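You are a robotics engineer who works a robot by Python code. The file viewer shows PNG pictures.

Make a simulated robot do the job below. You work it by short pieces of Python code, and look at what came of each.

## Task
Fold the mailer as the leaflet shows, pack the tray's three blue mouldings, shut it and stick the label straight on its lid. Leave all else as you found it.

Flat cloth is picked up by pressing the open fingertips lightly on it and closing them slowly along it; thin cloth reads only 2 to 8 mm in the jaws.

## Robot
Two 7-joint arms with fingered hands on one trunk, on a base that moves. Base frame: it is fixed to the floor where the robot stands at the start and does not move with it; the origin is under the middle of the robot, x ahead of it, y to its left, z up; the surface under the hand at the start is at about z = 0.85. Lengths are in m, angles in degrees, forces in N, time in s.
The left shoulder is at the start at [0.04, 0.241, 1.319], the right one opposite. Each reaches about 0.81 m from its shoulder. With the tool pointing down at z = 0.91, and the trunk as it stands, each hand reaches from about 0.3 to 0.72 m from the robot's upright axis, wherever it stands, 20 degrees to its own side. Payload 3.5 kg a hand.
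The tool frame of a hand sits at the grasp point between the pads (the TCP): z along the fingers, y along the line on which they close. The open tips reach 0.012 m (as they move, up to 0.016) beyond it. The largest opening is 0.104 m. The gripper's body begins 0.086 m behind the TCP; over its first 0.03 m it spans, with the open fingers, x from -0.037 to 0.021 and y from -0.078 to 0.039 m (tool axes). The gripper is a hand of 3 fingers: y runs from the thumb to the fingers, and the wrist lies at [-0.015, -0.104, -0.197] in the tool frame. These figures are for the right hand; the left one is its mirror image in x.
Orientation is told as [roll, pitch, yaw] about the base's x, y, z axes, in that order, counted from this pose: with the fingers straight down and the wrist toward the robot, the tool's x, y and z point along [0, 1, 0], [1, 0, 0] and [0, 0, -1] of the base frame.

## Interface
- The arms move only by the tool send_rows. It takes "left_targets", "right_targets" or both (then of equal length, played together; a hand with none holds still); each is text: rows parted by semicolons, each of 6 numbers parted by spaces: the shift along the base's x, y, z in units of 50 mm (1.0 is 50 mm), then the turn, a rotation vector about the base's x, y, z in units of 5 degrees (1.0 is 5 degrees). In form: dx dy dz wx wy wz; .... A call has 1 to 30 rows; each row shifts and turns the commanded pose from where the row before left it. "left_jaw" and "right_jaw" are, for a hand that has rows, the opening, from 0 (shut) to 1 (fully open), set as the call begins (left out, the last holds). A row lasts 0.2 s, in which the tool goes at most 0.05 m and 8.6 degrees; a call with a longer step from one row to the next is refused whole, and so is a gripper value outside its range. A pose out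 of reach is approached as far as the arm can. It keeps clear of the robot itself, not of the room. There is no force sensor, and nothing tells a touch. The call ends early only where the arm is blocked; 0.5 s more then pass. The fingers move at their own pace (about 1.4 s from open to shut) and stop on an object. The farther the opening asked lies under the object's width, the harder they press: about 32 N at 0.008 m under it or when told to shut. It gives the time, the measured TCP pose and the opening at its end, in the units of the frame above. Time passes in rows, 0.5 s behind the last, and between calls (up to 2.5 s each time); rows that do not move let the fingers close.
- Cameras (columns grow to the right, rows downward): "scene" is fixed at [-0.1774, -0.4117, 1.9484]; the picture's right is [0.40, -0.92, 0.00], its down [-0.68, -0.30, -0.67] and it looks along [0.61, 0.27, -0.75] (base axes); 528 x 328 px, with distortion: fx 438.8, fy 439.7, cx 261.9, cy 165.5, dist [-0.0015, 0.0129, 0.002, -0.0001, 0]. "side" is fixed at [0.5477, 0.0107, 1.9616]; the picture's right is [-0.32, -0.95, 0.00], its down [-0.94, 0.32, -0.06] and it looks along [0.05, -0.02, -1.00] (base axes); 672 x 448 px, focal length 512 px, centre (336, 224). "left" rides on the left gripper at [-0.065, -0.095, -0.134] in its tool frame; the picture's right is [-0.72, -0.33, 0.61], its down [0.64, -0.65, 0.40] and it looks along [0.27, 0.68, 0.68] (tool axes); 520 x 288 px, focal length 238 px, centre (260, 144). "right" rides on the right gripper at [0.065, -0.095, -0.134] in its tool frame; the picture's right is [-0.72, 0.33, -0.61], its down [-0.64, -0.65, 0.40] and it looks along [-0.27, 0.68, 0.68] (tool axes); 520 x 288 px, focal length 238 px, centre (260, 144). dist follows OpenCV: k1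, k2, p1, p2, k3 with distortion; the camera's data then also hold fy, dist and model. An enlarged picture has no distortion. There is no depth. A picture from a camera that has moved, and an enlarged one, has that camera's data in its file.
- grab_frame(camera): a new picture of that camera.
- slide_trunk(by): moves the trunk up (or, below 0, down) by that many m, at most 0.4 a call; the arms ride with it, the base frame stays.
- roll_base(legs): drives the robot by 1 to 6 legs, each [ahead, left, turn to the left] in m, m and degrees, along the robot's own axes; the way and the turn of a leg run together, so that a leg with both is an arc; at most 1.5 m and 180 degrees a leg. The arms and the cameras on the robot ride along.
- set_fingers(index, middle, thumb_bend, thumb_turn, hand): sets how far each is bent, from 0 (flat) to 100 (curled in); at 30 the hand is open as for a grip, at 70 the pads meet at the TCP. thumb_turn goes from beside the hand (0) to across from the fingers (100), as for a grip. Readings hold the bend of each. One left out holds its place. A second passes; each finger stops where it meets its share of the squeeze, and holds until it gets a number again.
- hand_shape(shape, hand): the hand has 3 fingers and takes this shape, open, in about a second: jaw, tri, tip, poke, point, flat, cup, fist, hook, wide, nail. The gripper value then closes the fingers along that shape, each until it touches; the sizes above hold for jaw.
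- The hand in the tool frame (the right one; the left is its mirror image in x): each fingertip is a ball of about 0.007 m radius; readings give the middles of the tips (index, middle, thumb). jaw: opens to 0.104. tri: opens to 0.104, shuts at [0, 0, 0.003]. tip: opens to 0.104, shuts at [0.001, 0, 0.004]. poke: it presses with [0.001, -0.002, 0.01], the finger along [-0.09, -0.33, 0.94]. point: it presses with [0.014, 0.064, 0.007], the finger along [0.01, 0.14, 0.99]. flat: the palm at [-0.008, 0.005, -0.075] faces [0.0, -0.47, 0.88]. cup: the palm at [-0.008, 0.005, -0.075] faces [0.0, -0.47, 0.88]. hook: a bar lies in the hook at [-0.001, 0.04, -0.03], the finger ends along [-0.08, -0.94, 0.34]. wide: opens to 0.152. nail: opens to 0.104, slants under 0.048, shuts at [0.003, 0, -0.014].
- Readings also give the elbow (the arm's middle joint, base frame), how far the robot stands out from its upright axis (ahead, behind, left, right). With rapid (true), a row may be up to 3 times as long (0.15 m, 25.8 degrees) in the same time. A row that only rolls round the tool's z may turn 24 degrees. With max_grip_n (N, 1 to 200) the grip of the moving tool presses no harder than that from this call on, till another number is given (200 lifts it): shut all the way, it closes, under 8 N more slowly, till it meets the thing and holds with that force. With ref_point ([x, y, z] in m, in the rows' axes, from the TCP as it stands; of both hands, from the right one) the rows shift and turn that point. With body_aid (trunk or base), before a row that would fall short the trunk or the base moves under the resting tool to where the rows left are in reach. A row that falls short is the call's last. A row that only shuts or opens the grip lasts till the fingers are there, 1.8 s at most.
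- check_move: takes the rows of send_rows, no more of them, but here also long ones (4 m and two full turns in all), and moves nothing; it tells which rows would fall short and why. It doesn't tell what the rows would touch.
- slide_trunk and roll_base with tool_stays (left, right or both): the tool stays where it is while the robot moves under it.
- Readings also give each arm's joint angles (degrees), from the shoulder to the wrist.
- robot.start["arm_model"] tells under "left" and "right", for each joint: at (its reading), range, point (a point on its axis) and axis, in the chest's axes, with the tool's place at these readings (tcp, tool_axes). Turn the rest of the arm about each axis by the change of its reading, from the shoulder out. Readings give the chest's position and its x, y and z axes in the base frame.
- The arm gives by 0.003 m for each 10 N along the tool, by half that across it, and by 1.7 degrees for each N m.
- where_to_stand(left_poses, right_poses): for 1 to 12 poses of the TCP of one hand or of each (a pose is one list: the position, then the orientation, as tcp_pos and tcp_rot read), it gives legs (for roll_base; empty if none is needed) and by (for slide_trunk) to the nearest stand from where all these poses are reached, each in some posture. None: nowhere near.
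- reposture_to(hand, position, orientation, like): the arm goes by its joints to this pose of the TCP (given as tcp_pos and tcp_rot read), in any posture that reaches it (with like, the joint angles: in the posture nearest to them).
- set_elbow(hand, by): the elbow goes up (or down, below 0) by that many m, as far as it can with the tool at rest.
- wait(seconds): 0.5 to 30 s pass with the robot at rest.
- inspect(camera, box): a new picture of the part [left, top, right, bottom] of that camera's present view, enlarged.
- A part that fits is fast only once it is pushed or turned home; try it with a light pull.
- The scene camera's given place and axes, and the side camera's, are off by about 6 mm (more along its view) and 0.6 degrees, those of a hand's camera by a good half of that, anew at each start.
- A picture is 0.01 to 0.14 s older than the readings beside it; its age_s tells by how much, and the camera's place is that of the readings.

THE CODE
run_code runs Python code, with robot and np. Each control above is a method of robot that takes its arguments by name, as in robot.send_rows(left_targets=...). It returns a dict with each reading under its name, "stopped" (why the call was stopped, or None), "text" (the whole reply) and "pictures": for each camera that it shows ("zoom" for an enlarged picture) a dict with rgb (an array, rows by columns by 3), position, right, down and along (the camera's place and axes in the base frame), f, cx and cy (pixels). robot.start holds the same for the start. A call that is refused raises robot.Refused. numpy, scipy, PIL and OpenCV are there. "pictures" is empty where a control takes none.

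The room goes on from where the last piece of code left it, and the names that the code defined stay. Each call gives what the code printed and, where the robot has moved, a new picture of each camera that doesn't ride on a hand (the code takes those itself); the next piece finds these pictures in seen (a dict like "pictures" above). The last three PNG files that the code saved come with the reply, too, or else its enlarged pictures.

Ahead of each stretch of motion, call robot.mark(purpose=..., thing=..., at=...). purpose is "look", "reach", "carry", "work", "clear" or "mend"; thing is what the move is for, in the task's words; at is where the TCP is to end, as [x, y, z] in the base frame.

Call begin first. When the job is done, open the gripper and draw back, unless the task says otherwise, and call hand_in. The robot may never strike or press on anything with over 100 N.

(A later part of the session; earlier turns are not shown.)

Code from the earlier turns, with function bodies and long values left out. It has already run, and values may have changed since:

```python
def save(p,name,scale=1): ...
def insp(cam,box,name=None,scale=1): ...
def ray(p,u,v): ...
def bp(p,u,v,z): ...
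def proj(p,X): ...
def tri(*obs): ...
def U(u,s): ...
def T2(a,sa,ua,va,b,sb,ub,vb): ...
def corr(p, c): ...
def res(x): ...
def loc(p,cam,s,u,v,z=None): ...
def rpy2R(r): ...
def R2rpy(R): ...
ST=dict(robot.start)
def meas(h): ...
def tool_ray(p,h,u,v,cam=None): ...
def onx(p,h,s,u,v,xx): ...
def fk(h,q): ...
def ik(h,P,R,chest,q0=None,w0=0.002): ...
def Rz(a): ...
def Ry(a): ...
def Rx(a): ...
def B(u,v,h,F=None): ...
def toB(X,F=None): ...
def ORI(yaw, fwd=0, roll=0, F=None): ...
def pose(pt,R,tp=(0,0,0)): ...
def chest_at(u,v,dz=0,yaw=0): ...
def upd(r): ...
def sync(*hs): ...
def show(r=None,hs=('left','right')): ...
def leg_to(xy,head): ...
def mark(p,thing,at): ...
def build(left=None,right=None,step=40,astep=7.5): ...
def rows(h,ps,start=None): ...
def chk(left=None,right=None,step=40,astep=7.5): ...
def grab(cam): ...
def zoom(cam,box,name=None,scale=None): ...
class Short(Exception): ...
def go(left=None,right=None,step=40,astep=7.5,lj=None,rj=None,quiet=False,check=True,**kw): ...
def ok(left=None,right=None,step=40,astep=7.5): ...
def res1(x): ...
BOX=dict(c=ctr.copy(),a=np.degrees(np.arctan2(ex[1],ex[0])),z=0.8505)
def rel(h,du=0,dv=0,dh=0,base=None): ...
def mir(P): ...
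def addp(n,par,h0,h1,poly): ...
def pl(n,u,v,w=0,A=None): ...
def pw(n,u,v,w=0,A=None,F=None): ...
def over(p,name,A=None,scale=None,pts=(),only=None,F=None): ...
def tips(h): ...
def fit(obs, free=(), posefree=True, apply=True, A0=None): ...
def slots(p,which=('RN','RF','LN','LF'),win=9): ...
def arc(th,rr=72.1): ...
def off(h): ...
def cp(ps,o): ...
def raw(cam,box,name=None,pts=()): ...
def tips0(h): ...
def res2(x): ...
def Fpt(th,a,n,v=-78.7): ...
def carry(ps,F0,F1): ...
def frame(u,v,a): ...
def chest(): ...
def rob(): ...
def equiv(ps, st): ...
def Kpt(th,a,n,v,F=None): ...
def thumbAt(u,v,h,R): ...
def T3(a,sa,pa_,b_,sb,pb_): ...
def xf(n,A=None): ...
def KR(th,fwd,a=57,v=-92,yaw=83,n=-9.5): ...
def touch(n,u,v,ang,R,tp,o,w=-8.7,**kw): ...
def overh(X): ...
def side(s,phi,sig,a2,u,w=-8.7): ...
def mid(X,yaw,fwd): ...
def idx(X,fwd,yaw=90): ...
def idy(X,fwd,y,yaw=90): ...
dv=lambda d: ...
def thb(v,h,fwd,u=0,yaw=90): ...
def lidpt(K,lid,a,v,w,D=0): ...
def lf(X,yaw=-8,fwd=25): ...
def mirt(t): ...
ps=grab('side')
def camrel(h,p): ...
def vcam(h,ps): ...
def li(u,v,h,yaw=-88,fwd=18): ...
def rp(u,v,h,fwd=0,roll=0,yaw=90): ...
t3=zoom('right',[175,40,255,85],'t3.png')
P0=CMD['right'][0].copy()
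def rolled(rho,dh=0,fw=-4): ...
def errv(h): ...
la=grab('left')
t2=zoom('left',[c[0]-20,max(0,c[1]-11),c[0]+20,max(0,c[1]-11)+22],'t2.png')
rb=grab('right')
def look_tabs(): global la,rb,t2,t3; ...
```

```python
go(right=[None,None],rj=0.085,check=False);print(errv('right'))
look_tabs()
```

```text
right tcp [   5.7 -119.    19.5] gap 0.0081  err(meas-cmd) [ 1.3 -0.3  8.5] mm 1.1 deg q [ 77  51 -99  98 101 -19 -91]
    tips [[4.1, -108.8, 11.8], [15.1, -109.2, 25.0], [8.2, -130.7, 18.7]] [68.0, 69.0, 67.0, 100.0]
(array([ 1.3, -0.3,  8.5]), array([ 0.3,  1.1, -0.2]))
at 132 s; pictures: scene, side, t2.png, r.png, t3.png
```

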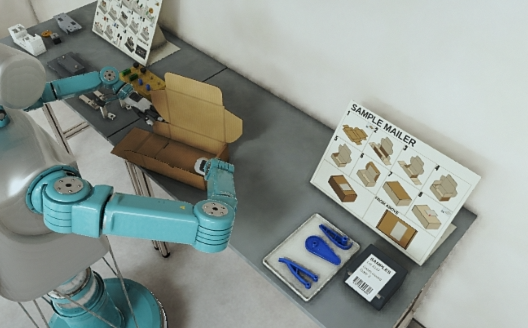

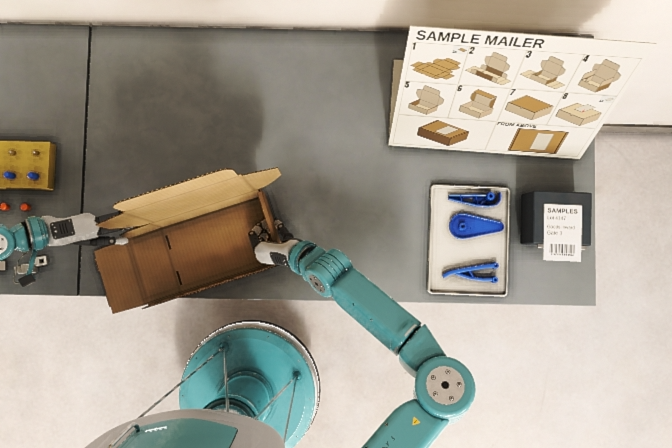

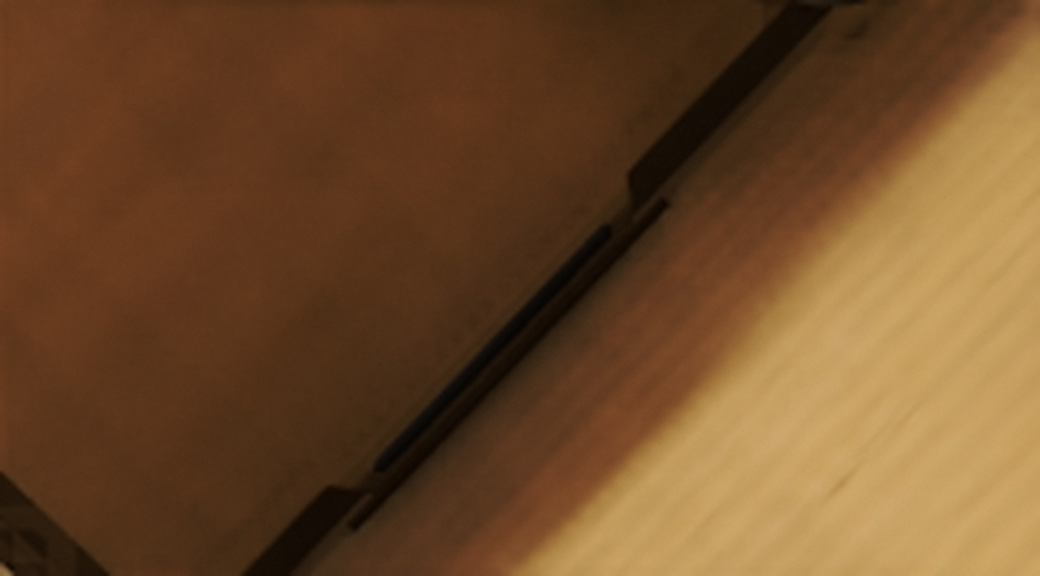

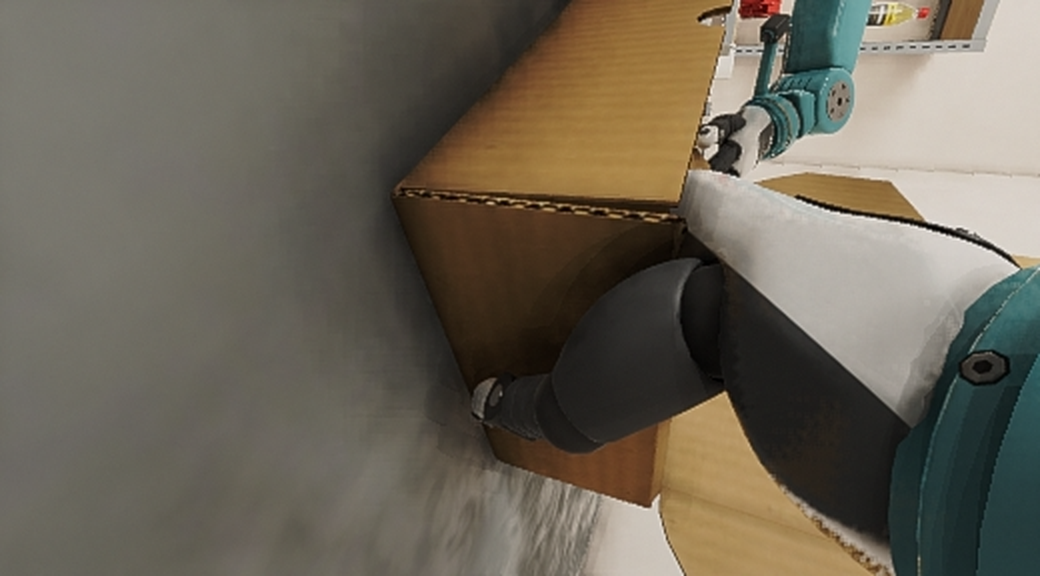

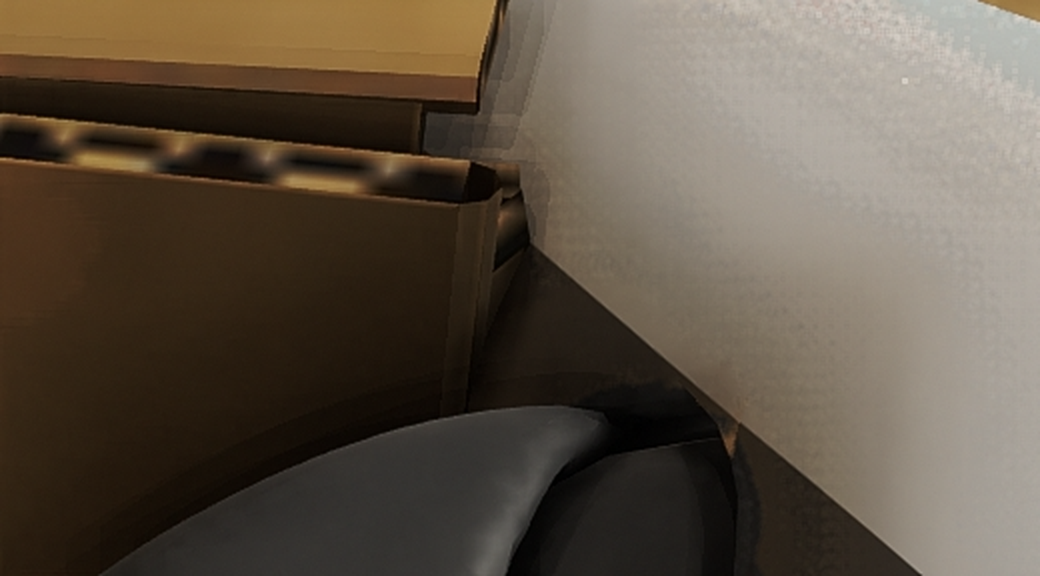

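```python
go(right=[None,None],rj=0.125,check=False);print(errv('right'))
look_tabs()
```

```text
right tcp [   7.1 -119.9   18.3] gap 0.0152  err(meas-cmd) [ 2.6 -1.3  7.3] mm 1.2 deg q [ 77  51 -99  98 101 -19 -91]
    tips [[5.4, -108.0, 10.7], [18.6, -106.6, 23.1], [8.0, -130.3, 17.0]] [68.0, 66.0, 65.0, 100.0]
(array([ 2.6, -1.3,  7.3]), array([ 0.2,  1.2, -0.3]))
at 134 s; pictures: scene, side, t2.png, r.png, t3.png
```

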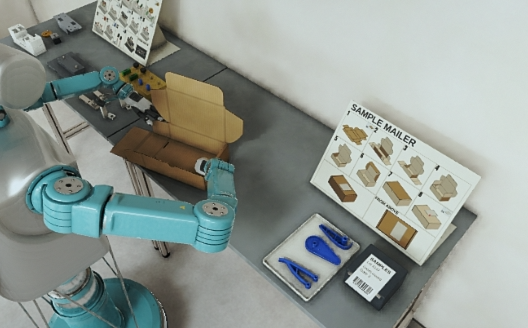

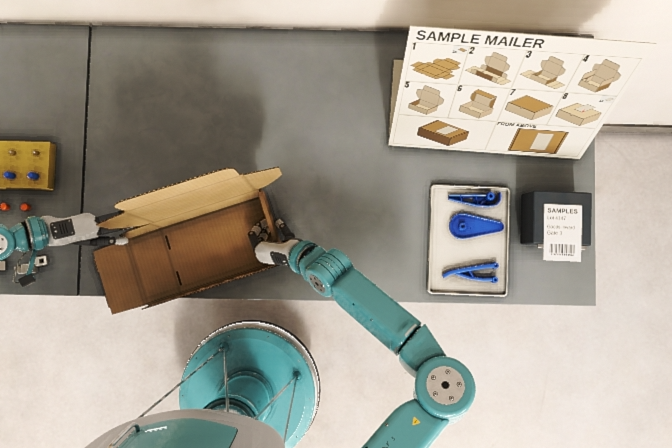

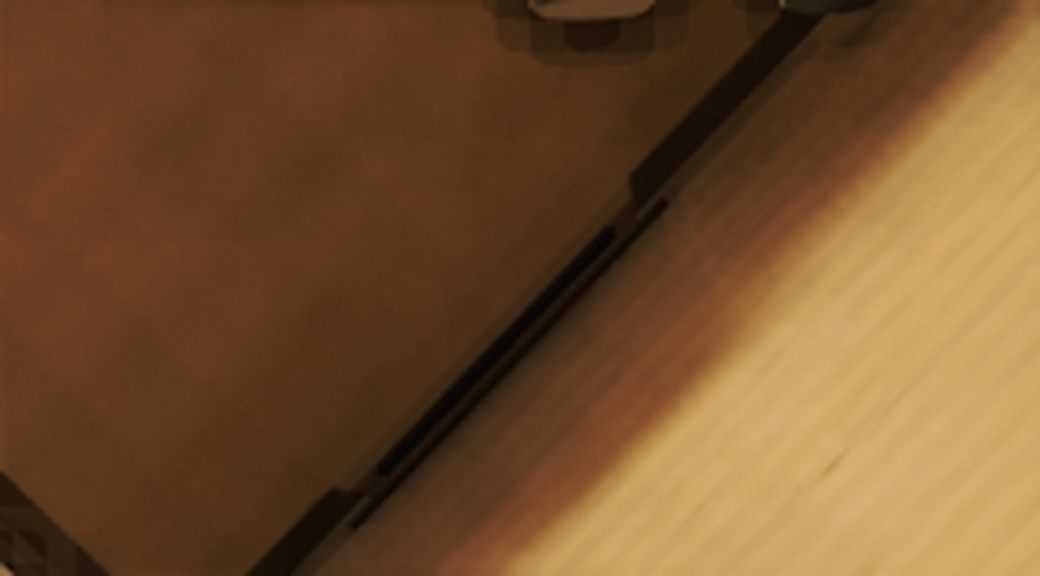

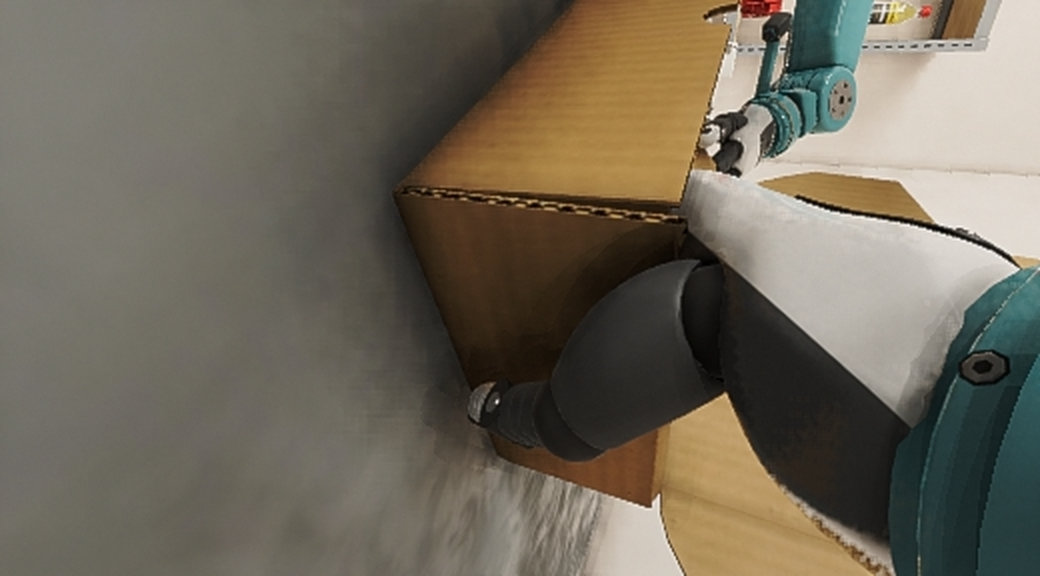

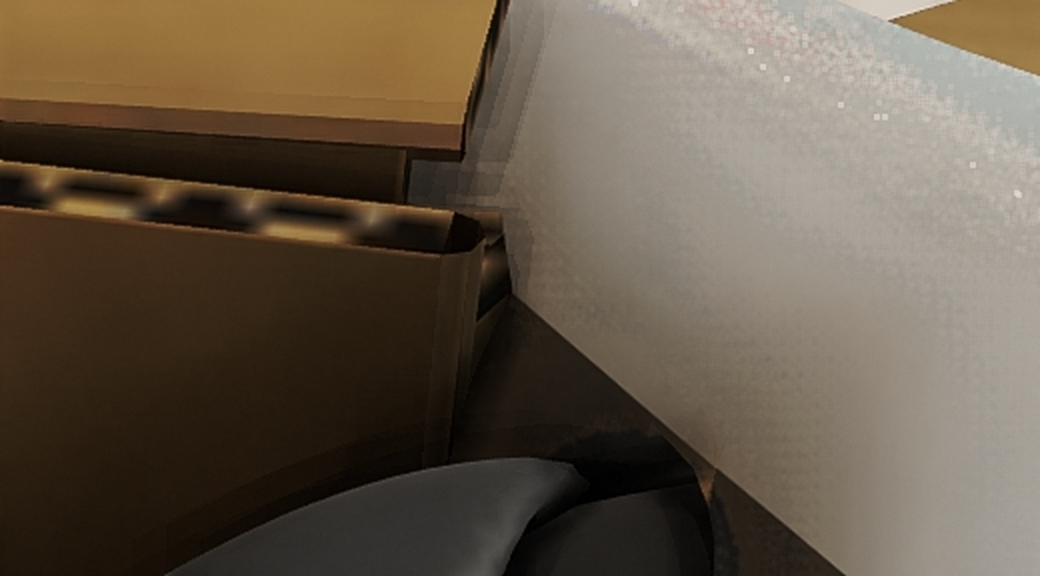

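```python
z0=zoom('side',[80,150,300,320],'z0.png')
c=proj(seen['scene'],B(72,-114,74));z2=zoom('scene',[c[0]-16,c[1]-10,c[0]+16,c[1]+10],'z2.png')
c=proj(ps,B(65,-114,74));z1=zoom('side',[c[0]-15,c[1]-10,c[0]+15,c[1]+10],'z1.png')
```

```text
at 134 s; pictures: z0.png, z2.png, z1.png
```

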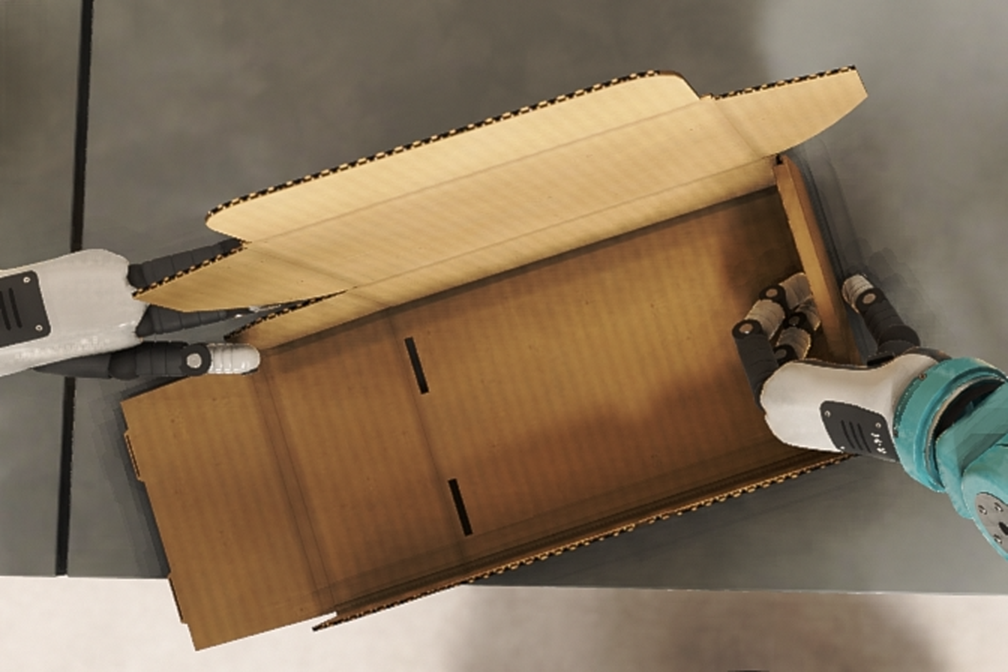

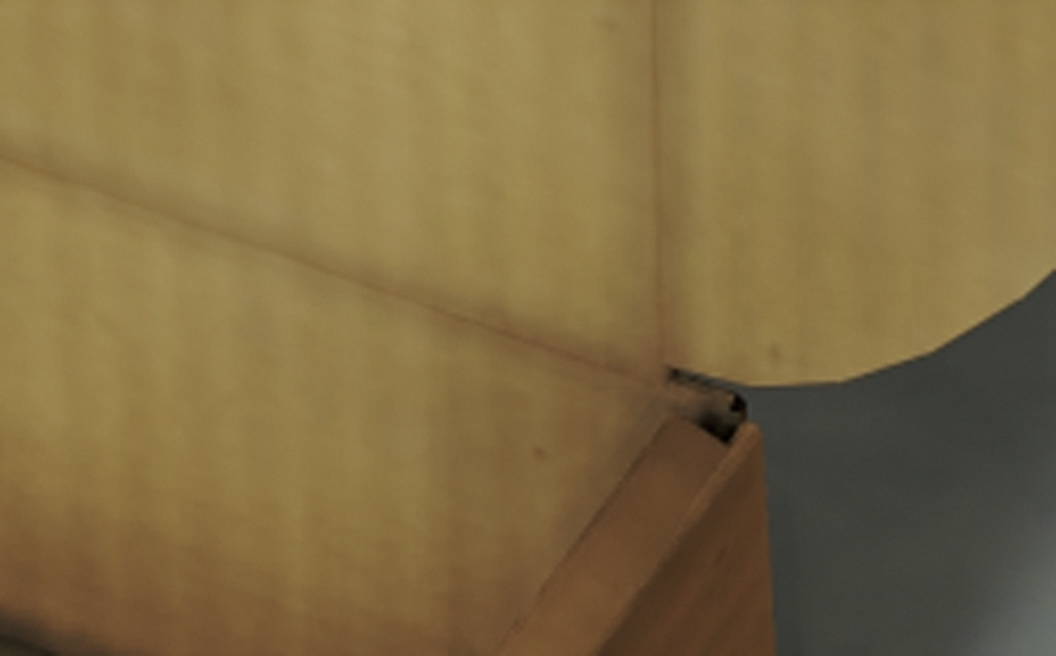

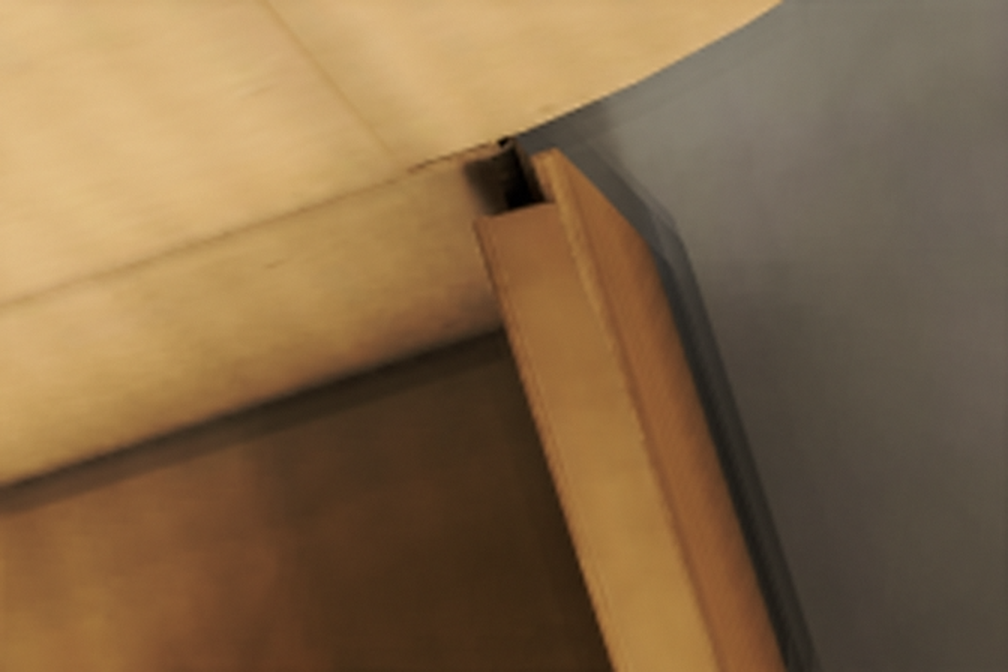

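```python
print(z1['f'],z2['f'])
for n,a_,b_ in (('spine inner',(480,222),(668,418)),('spine outer',(553,203),(728,443)),('outer wall top',(556,149),(752,424)),('K top corner',(506,141),(736,402))):
    print(n,T3(z1,1.5,a_,z2,2,b_))
obs=[(z0,1.5,416,365,'base',40.4,111.2,0.6),(z0,1.5,460,507,'base',-40.4,111.2,0.6),(z0,1.5,855,66,'DR',269,-170,0),(z0,1.5,135,296,'DL',269,170,0),(z0,1.5,712,96,'lid',298,-106.8,0),(z0,1.5,245,243,'lid',298,106.8,0),(z0,1.5,779,156,'K',149,-114.7,0)]
fit(obs,('K','lid'),apply=False)
save(z2,'z2.png',2)
```

```text
8198.5 6940.4
spine inner (array([  76.3, -114.5,   76.5]), 0.6)
spine outer (array([  76.4, -121.1,   75.6]), 0.1)
outer wall top (array([  80.5, -122.3,   75.2]), 0.8)
K top corner (array([  82.7, -118.7,   75. ]), 0.0)
pose [-40.6 -49.8] 17.32 {'K': 87.4, 'lid': -1.7} res mm [ 4.4 -1.   3.5 -1.3 -1.6  3.5 -0.6 -1.1 -3.2  0.5 -2.2 -0.3 -0.3 -0.2]
at 134 s; pictures: z2.png
```

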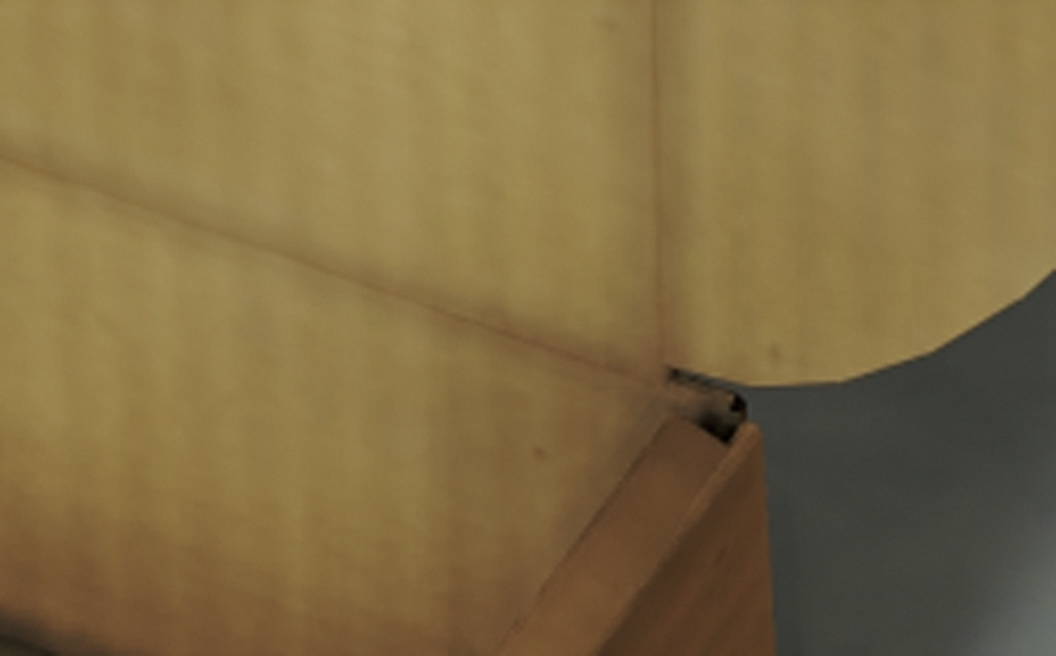

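```python
print(np.round(toB(t3['position']),1),t3['f'])
P2=lambda p,X,s=2:np.round((proj(p,X)+.5)*s-.5)
o=np.array([-73.2,-117.6,74.4])
print('outer wall front edge',P2(t3,B(-77.5,-118.8,60)),P2(t3,B(-77.5,-118.8,74.4)),'top edge',P2(t3,B(-60,-117.6,75.6)),P2(t3,B(-77.5,-117.6,75.6)),'F top',P2(t3,B(-77.7,-114.7,73.3)))
for t in(0,10,20,30,40):
    d=np.array([0,np.cos(np.radians(t)),np.sin(np.radians(t))]);n=np.array([0,-d[2],d[1]])
    a_=P2(t3,B(*(o+1.2*n)));b_=P2(t3,B(*(o+1.2*n+6.4*d)));print(t,a_,b_,b_-a_)
save(t3,'t3.png',2)
```

```text
[-139.2 -208.8   80.1] 1370.4
outer wall front edge [134.  78.] [523. 111.] top edge [515. 451.] [561.  95.] F top [507.  42.]
0 [549. 190.] [569.  95.] [ 20. -95.]
10 [547. 193.] [598. 102.] [ 51. -91.]
20 [545. 196.] [624. 111.] [ 79. -85.]
30 [542. 199.] [647. 123.] [105. -76.]
40 [538. 201.] [667. 137.] [129. -64.]
at 134 s; pictures: t3.png
```

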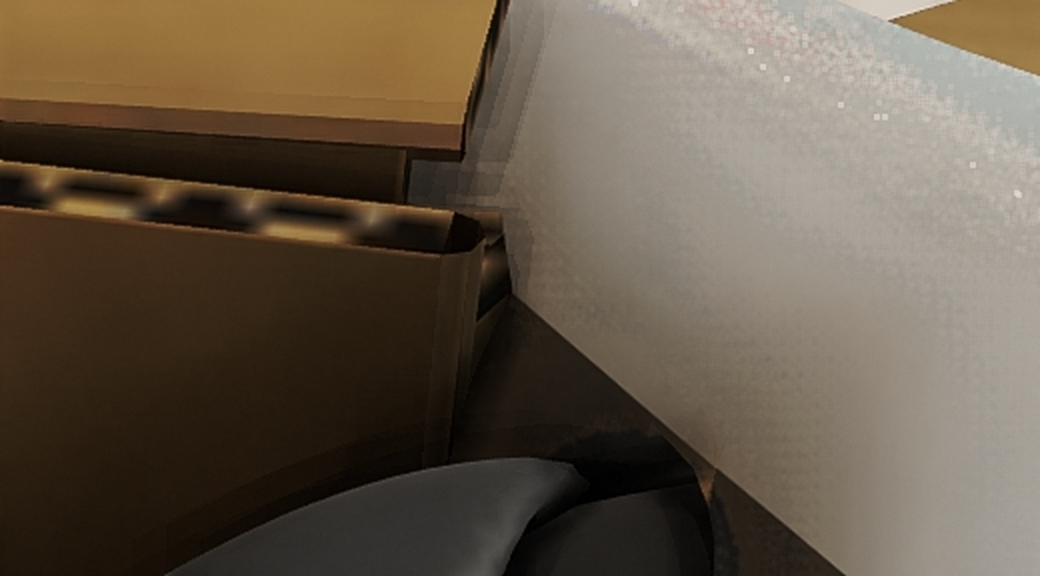

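```python
go(right=[rel('right',0,2.5,-5.5)],check=False);print(errv('right'))
look_tabs()
```

```text
right tcp [   7.4 -118.3   18.5] gap 0.0144  err(meas-cmd) [ 2.9 -2.1 13. ] mm 0.9 deg q [  77   51 -100   98  100  -18  -90]
    tips [[5.1, -108.2, 11.5], [19.3, -104.8, 22.2], [8.6, -134.0, 16.6]] [68.0, 65.0, 64.0, 100.0]
(array([ 2.9, -2.1, 13. ]), array([ 0.2,  0.9, -0.3]))
at 135 s; pictures: scene, side, t2.png, r.png, t3.png
```

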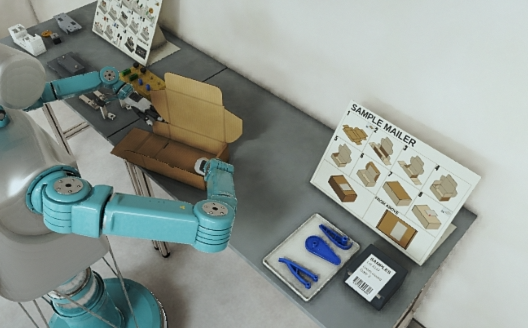

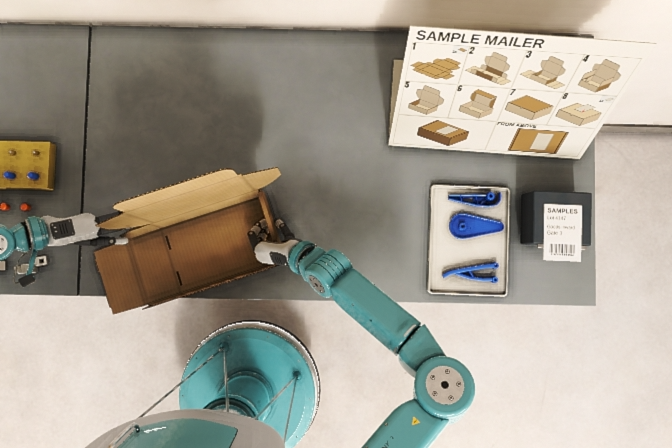

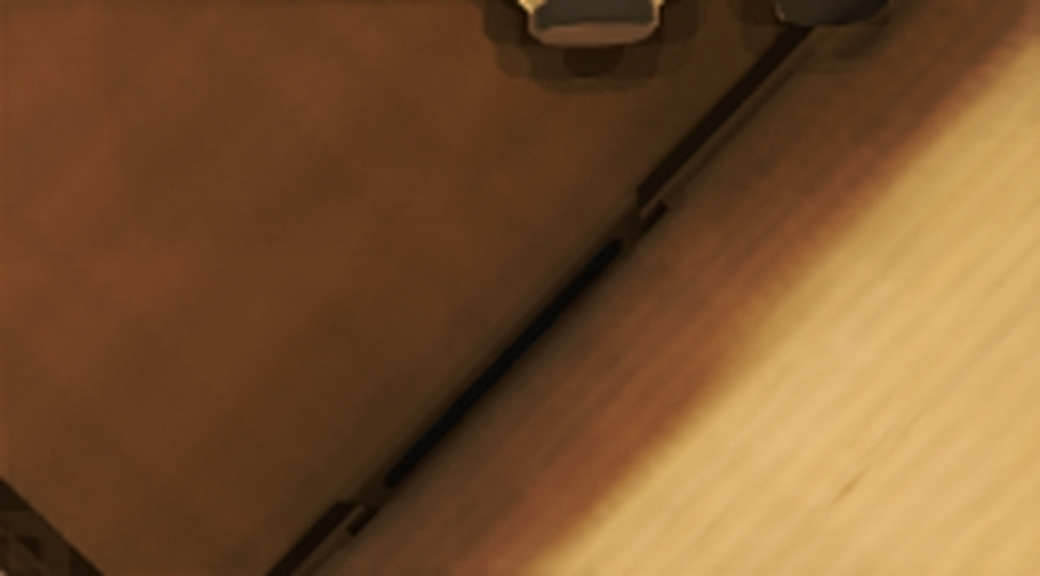

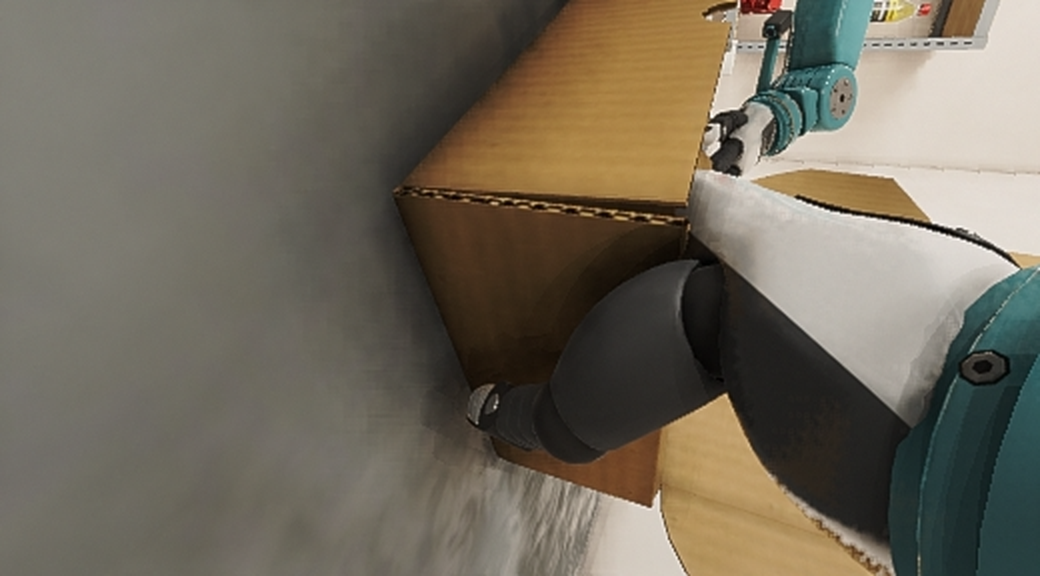

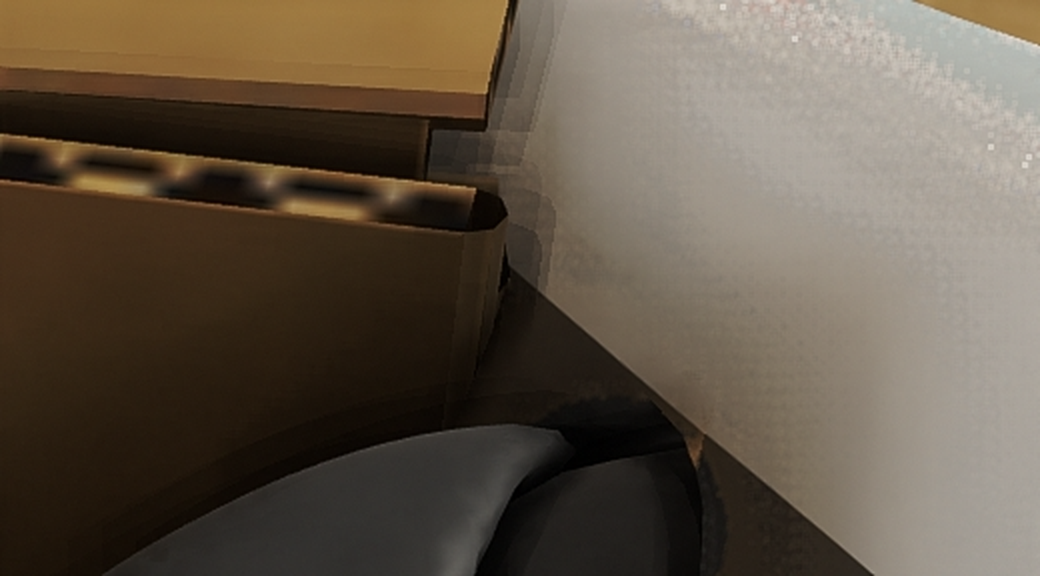

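```python
go(right=[rel('right',0,0,-4)],check=False);print(errv('right'))
la=grab('left');c=proj(la,B(40,-106,4));t1=zoom('left',[c[0]-20,max(0,c[1]-11),c[0]+20,max(0,c[1]-11)+22],'t1.png')
go(right=[None,None],rj=0.22,check=False);print(errv('right'))
t2=zoom('left',[c[0]-20,max(0,c[1]-11),c[0]+20,max(0,c[1]-11)+22],'t2.png')
rb=grab('right');save(rb,'r.png',2)
```

```text
right tcp [   7.  -115.7   18.7] gap 0.0143  err(meas-cmd) [ 2.5  0.4 17.2] mm 0.7 deg q [  77   51 -100   98  100  -18  -90]
    tips [[5.1, -105.7, 12.3], [18.8, -102.3, 22.6], [8.1, -131.4, 16.8]] [68.0, 65.0, 64.0, 100.0]
(array([ 2.5,  0.4, 17.2]), array([ 0.4,  0.5, -0.4]))
right tcp [   7.9 -117.7   17.6] gap 0.0271  err(meas-cmd) [ 3.4 -1.5 16.1] mm 0.9 deg q [  77   51 -100   98   99  -17  -89]
    tips [[7.7, -96.9, 11.2], [20.0, -99.7, 21.4], [8.6, -137.3, 17.2]] [60.0, 61.0, 60.0, 100.0]
(array([ 3.4, -1.5, 16.1]), array([ 0.3,  0.5, -0.8]))
at 137 s; pictures: scene, side, t1.png, t2.png, r.png
```

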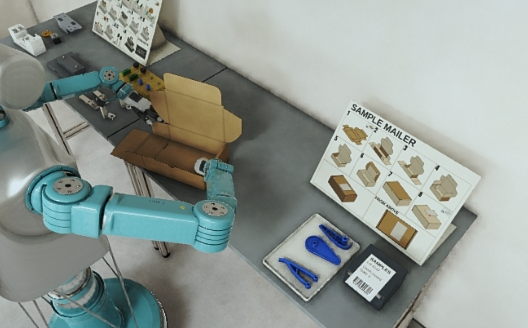

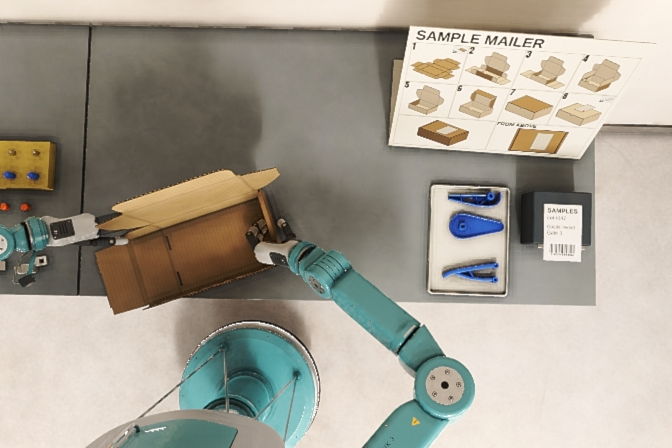

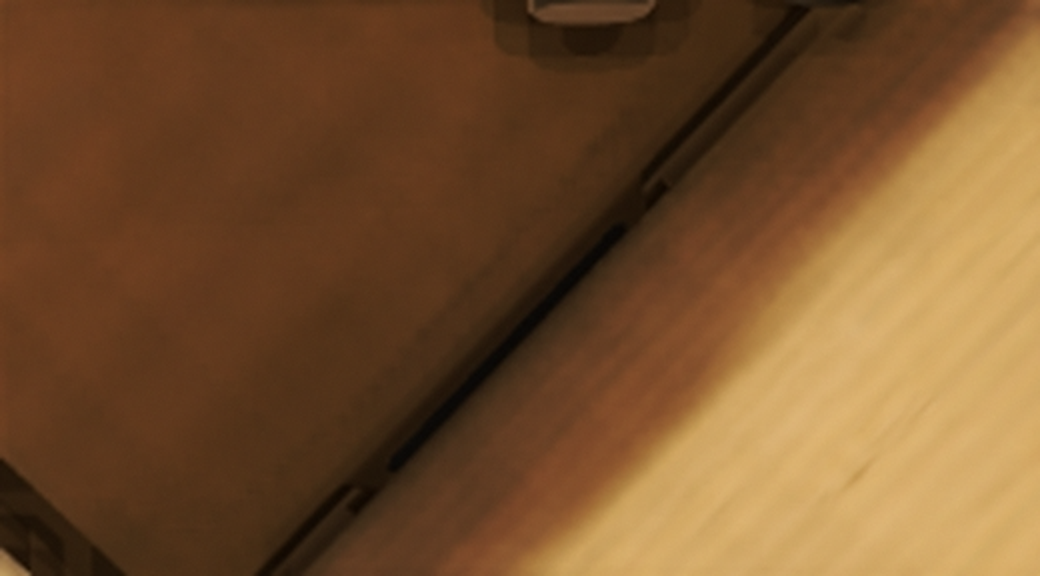

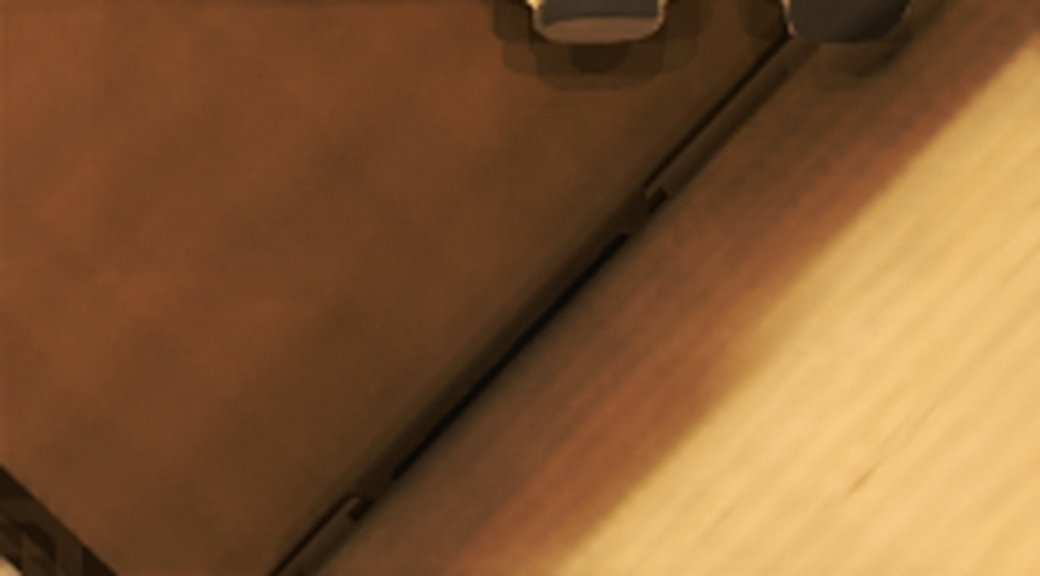

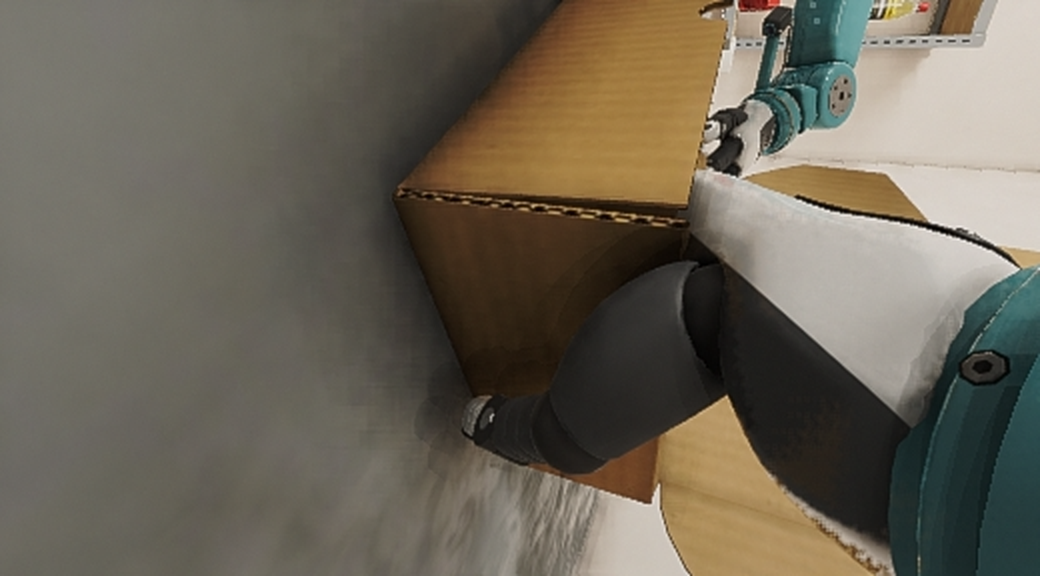

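```python
mark('clear','mailer right wall',P0)
a_=rel('right',2,-1,14)
b_=(P0+Rz(BOX['a'])@np.array([2,1,1])/1000,rolled(34)[1])
go(right=[a_,b_],step=8,check=False);print(errv('right'))
look_tabs()
```

```text
right tcp [   6.4 -116.4   22.6] gap 0.0244  err(meas-cmd) [-0.1  1.3  4.6] mm 0.2 deg q [  81   48 -101   94  105  -27  -88]
    tips [[4.8, -89.8, 12.0], [18.7, -98.2, 24.5], [7.2, -136.0, 22.1]] [53.0, 61.0, 60.0, 100.0]
(array([-0.1,  1.3,  4.6]), array([ 0.1,  0.2, -0. ]))
at 138 s; pictures: scene, side, t2.png, r.png, t3.png
```

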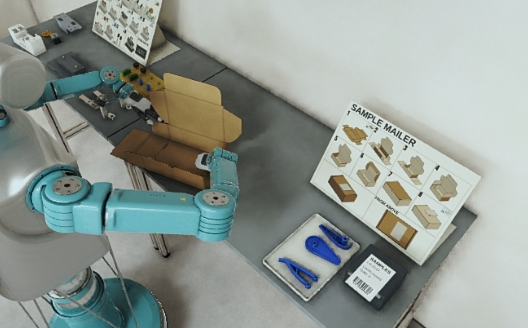

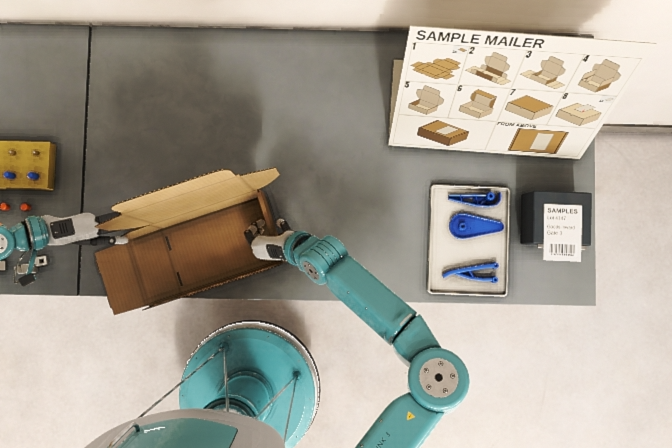

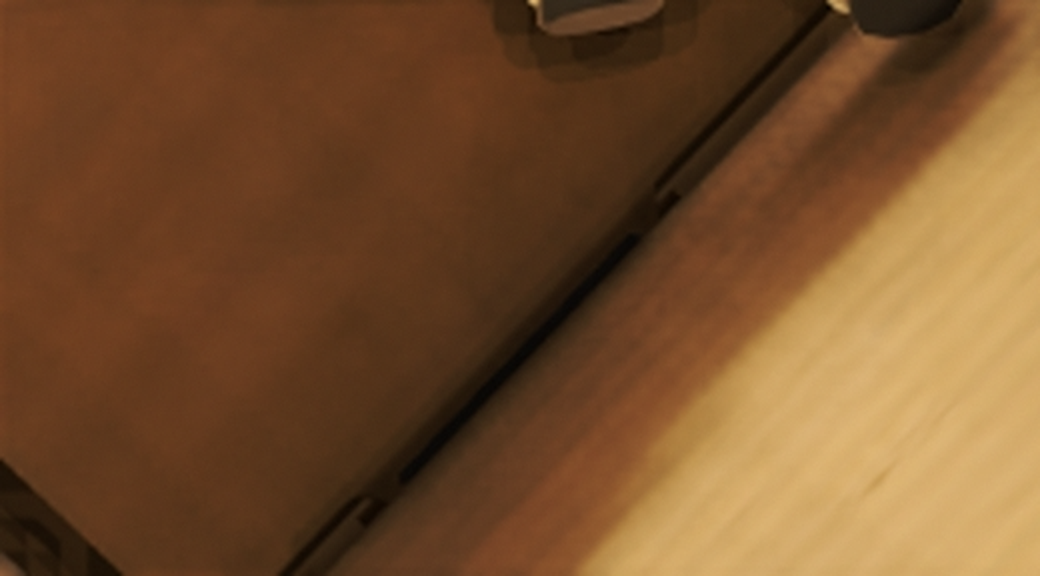

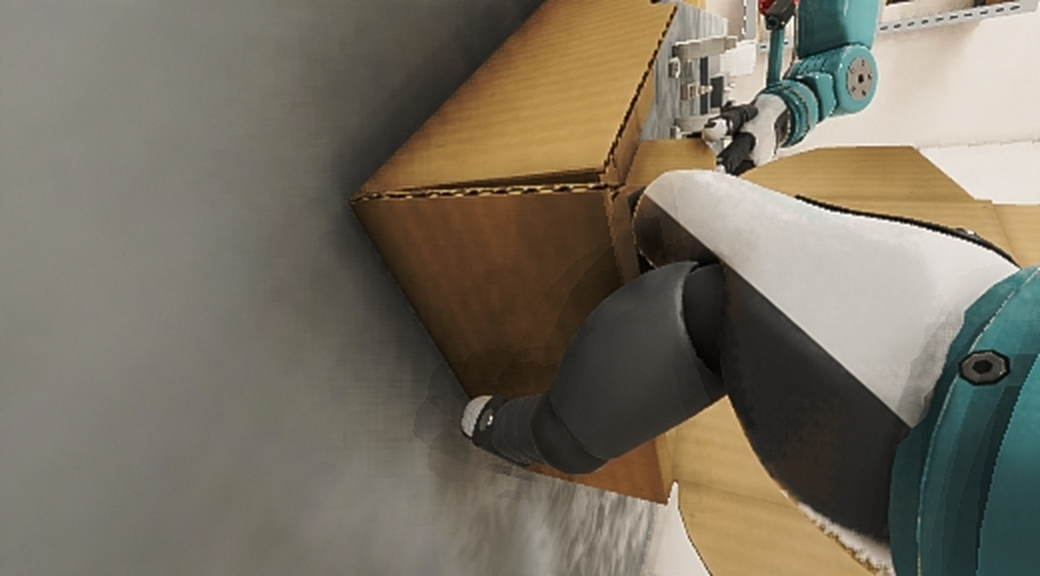

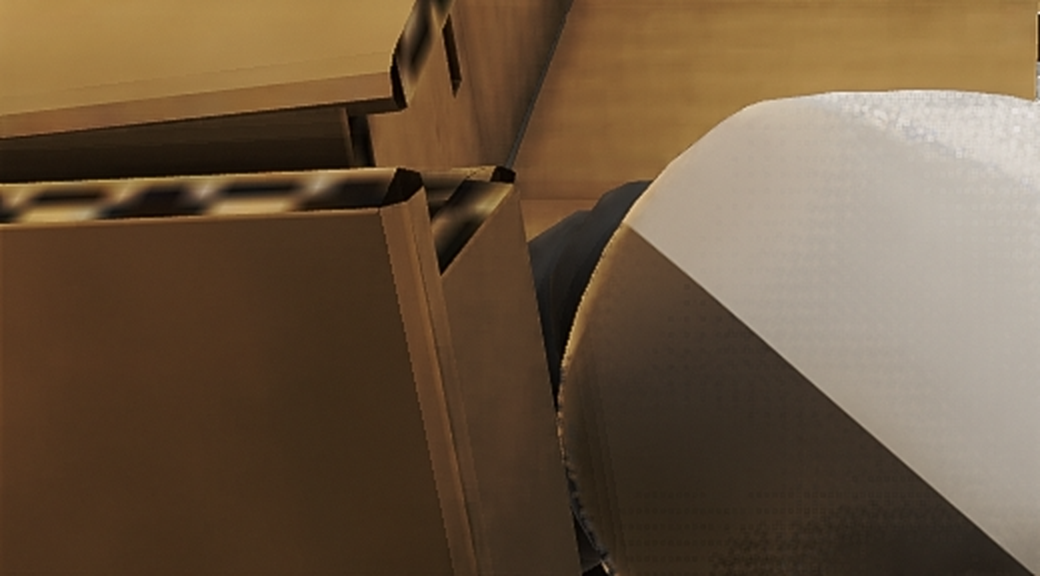

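```python
import linecache
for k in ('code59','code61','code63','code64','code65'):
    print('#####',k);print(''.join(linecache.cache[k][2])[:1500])
z0=zoom('side',[80,150,300,320],'z0.png');la=grab('left');save(la,'l.png',2)
```

```text
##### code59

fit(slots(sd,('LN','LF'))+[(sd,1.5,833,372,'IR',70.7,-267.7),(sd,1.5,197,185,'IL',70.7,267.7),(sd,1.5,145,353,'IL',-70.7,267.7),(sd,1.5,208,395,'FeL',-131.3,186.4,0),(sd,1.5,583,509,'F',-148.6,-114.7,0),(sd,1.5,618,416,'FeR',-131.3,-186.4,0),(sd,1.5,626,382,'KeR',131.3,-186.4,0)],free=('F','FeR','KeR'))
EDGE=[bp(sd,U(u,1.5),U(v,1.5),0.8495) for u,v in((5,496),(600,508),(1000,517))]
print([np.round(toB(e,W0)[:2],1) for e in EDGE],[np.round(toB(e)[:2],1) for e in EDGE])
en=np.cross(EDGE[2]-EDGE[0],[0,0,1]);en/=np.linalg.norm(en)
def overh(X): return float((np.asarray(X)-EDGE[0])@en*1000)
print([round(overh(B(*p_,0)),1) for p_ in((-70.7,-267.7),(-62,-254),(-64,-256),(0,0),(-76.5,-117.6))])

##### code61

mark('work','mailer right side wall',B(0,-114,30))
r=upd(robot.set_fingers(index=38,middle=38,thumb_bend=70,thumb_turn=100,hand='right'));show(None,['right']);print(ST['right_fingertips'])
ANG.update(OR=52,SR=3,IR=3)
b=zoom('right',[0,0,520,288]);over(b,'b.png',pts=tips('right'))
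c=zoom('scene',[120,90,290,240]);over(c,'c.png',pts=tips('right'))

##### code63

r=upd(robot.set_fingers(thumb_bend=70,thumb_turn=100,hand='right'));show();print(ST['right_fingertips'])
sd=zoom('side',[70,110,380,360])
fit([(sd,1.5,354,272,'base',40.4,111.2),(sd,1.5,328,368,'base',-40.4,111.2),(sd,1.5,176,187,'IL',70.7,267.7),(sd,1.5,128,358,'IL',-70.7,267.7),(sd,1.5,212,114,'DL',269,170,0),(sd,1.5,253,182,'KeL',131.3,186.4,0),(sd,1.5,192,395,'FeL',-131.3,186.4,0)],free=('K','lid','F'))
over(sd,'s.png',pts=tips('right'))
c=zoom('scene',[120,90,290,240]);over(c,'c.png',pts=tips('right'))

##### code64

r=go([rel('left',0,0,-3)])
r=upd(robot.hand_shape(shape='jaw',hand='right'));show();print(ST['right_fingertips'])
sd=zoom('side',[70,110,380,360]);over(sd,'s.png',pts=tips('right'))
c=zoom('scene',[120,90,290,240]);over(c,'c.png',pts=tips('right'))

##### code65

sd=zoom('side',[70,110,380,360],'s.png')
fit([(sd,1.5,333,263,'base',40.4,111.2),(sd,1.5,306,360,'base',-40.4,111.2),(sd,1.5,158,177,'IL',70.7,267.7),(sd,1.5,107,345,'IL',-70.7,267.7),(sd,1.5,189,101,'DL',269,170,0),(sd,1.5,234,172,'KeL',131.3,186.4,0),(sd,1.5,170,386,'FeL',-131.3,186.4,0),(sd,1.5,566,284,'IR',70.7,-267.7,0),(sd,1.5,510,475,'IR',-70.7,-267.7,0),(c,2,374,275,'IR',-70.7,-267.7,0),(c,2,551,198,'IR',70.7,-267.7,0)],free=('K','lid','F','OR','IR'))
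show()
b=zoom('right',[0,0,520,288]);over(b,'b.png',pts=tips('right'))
at 138 s; pictures: z0.png, l.png
```

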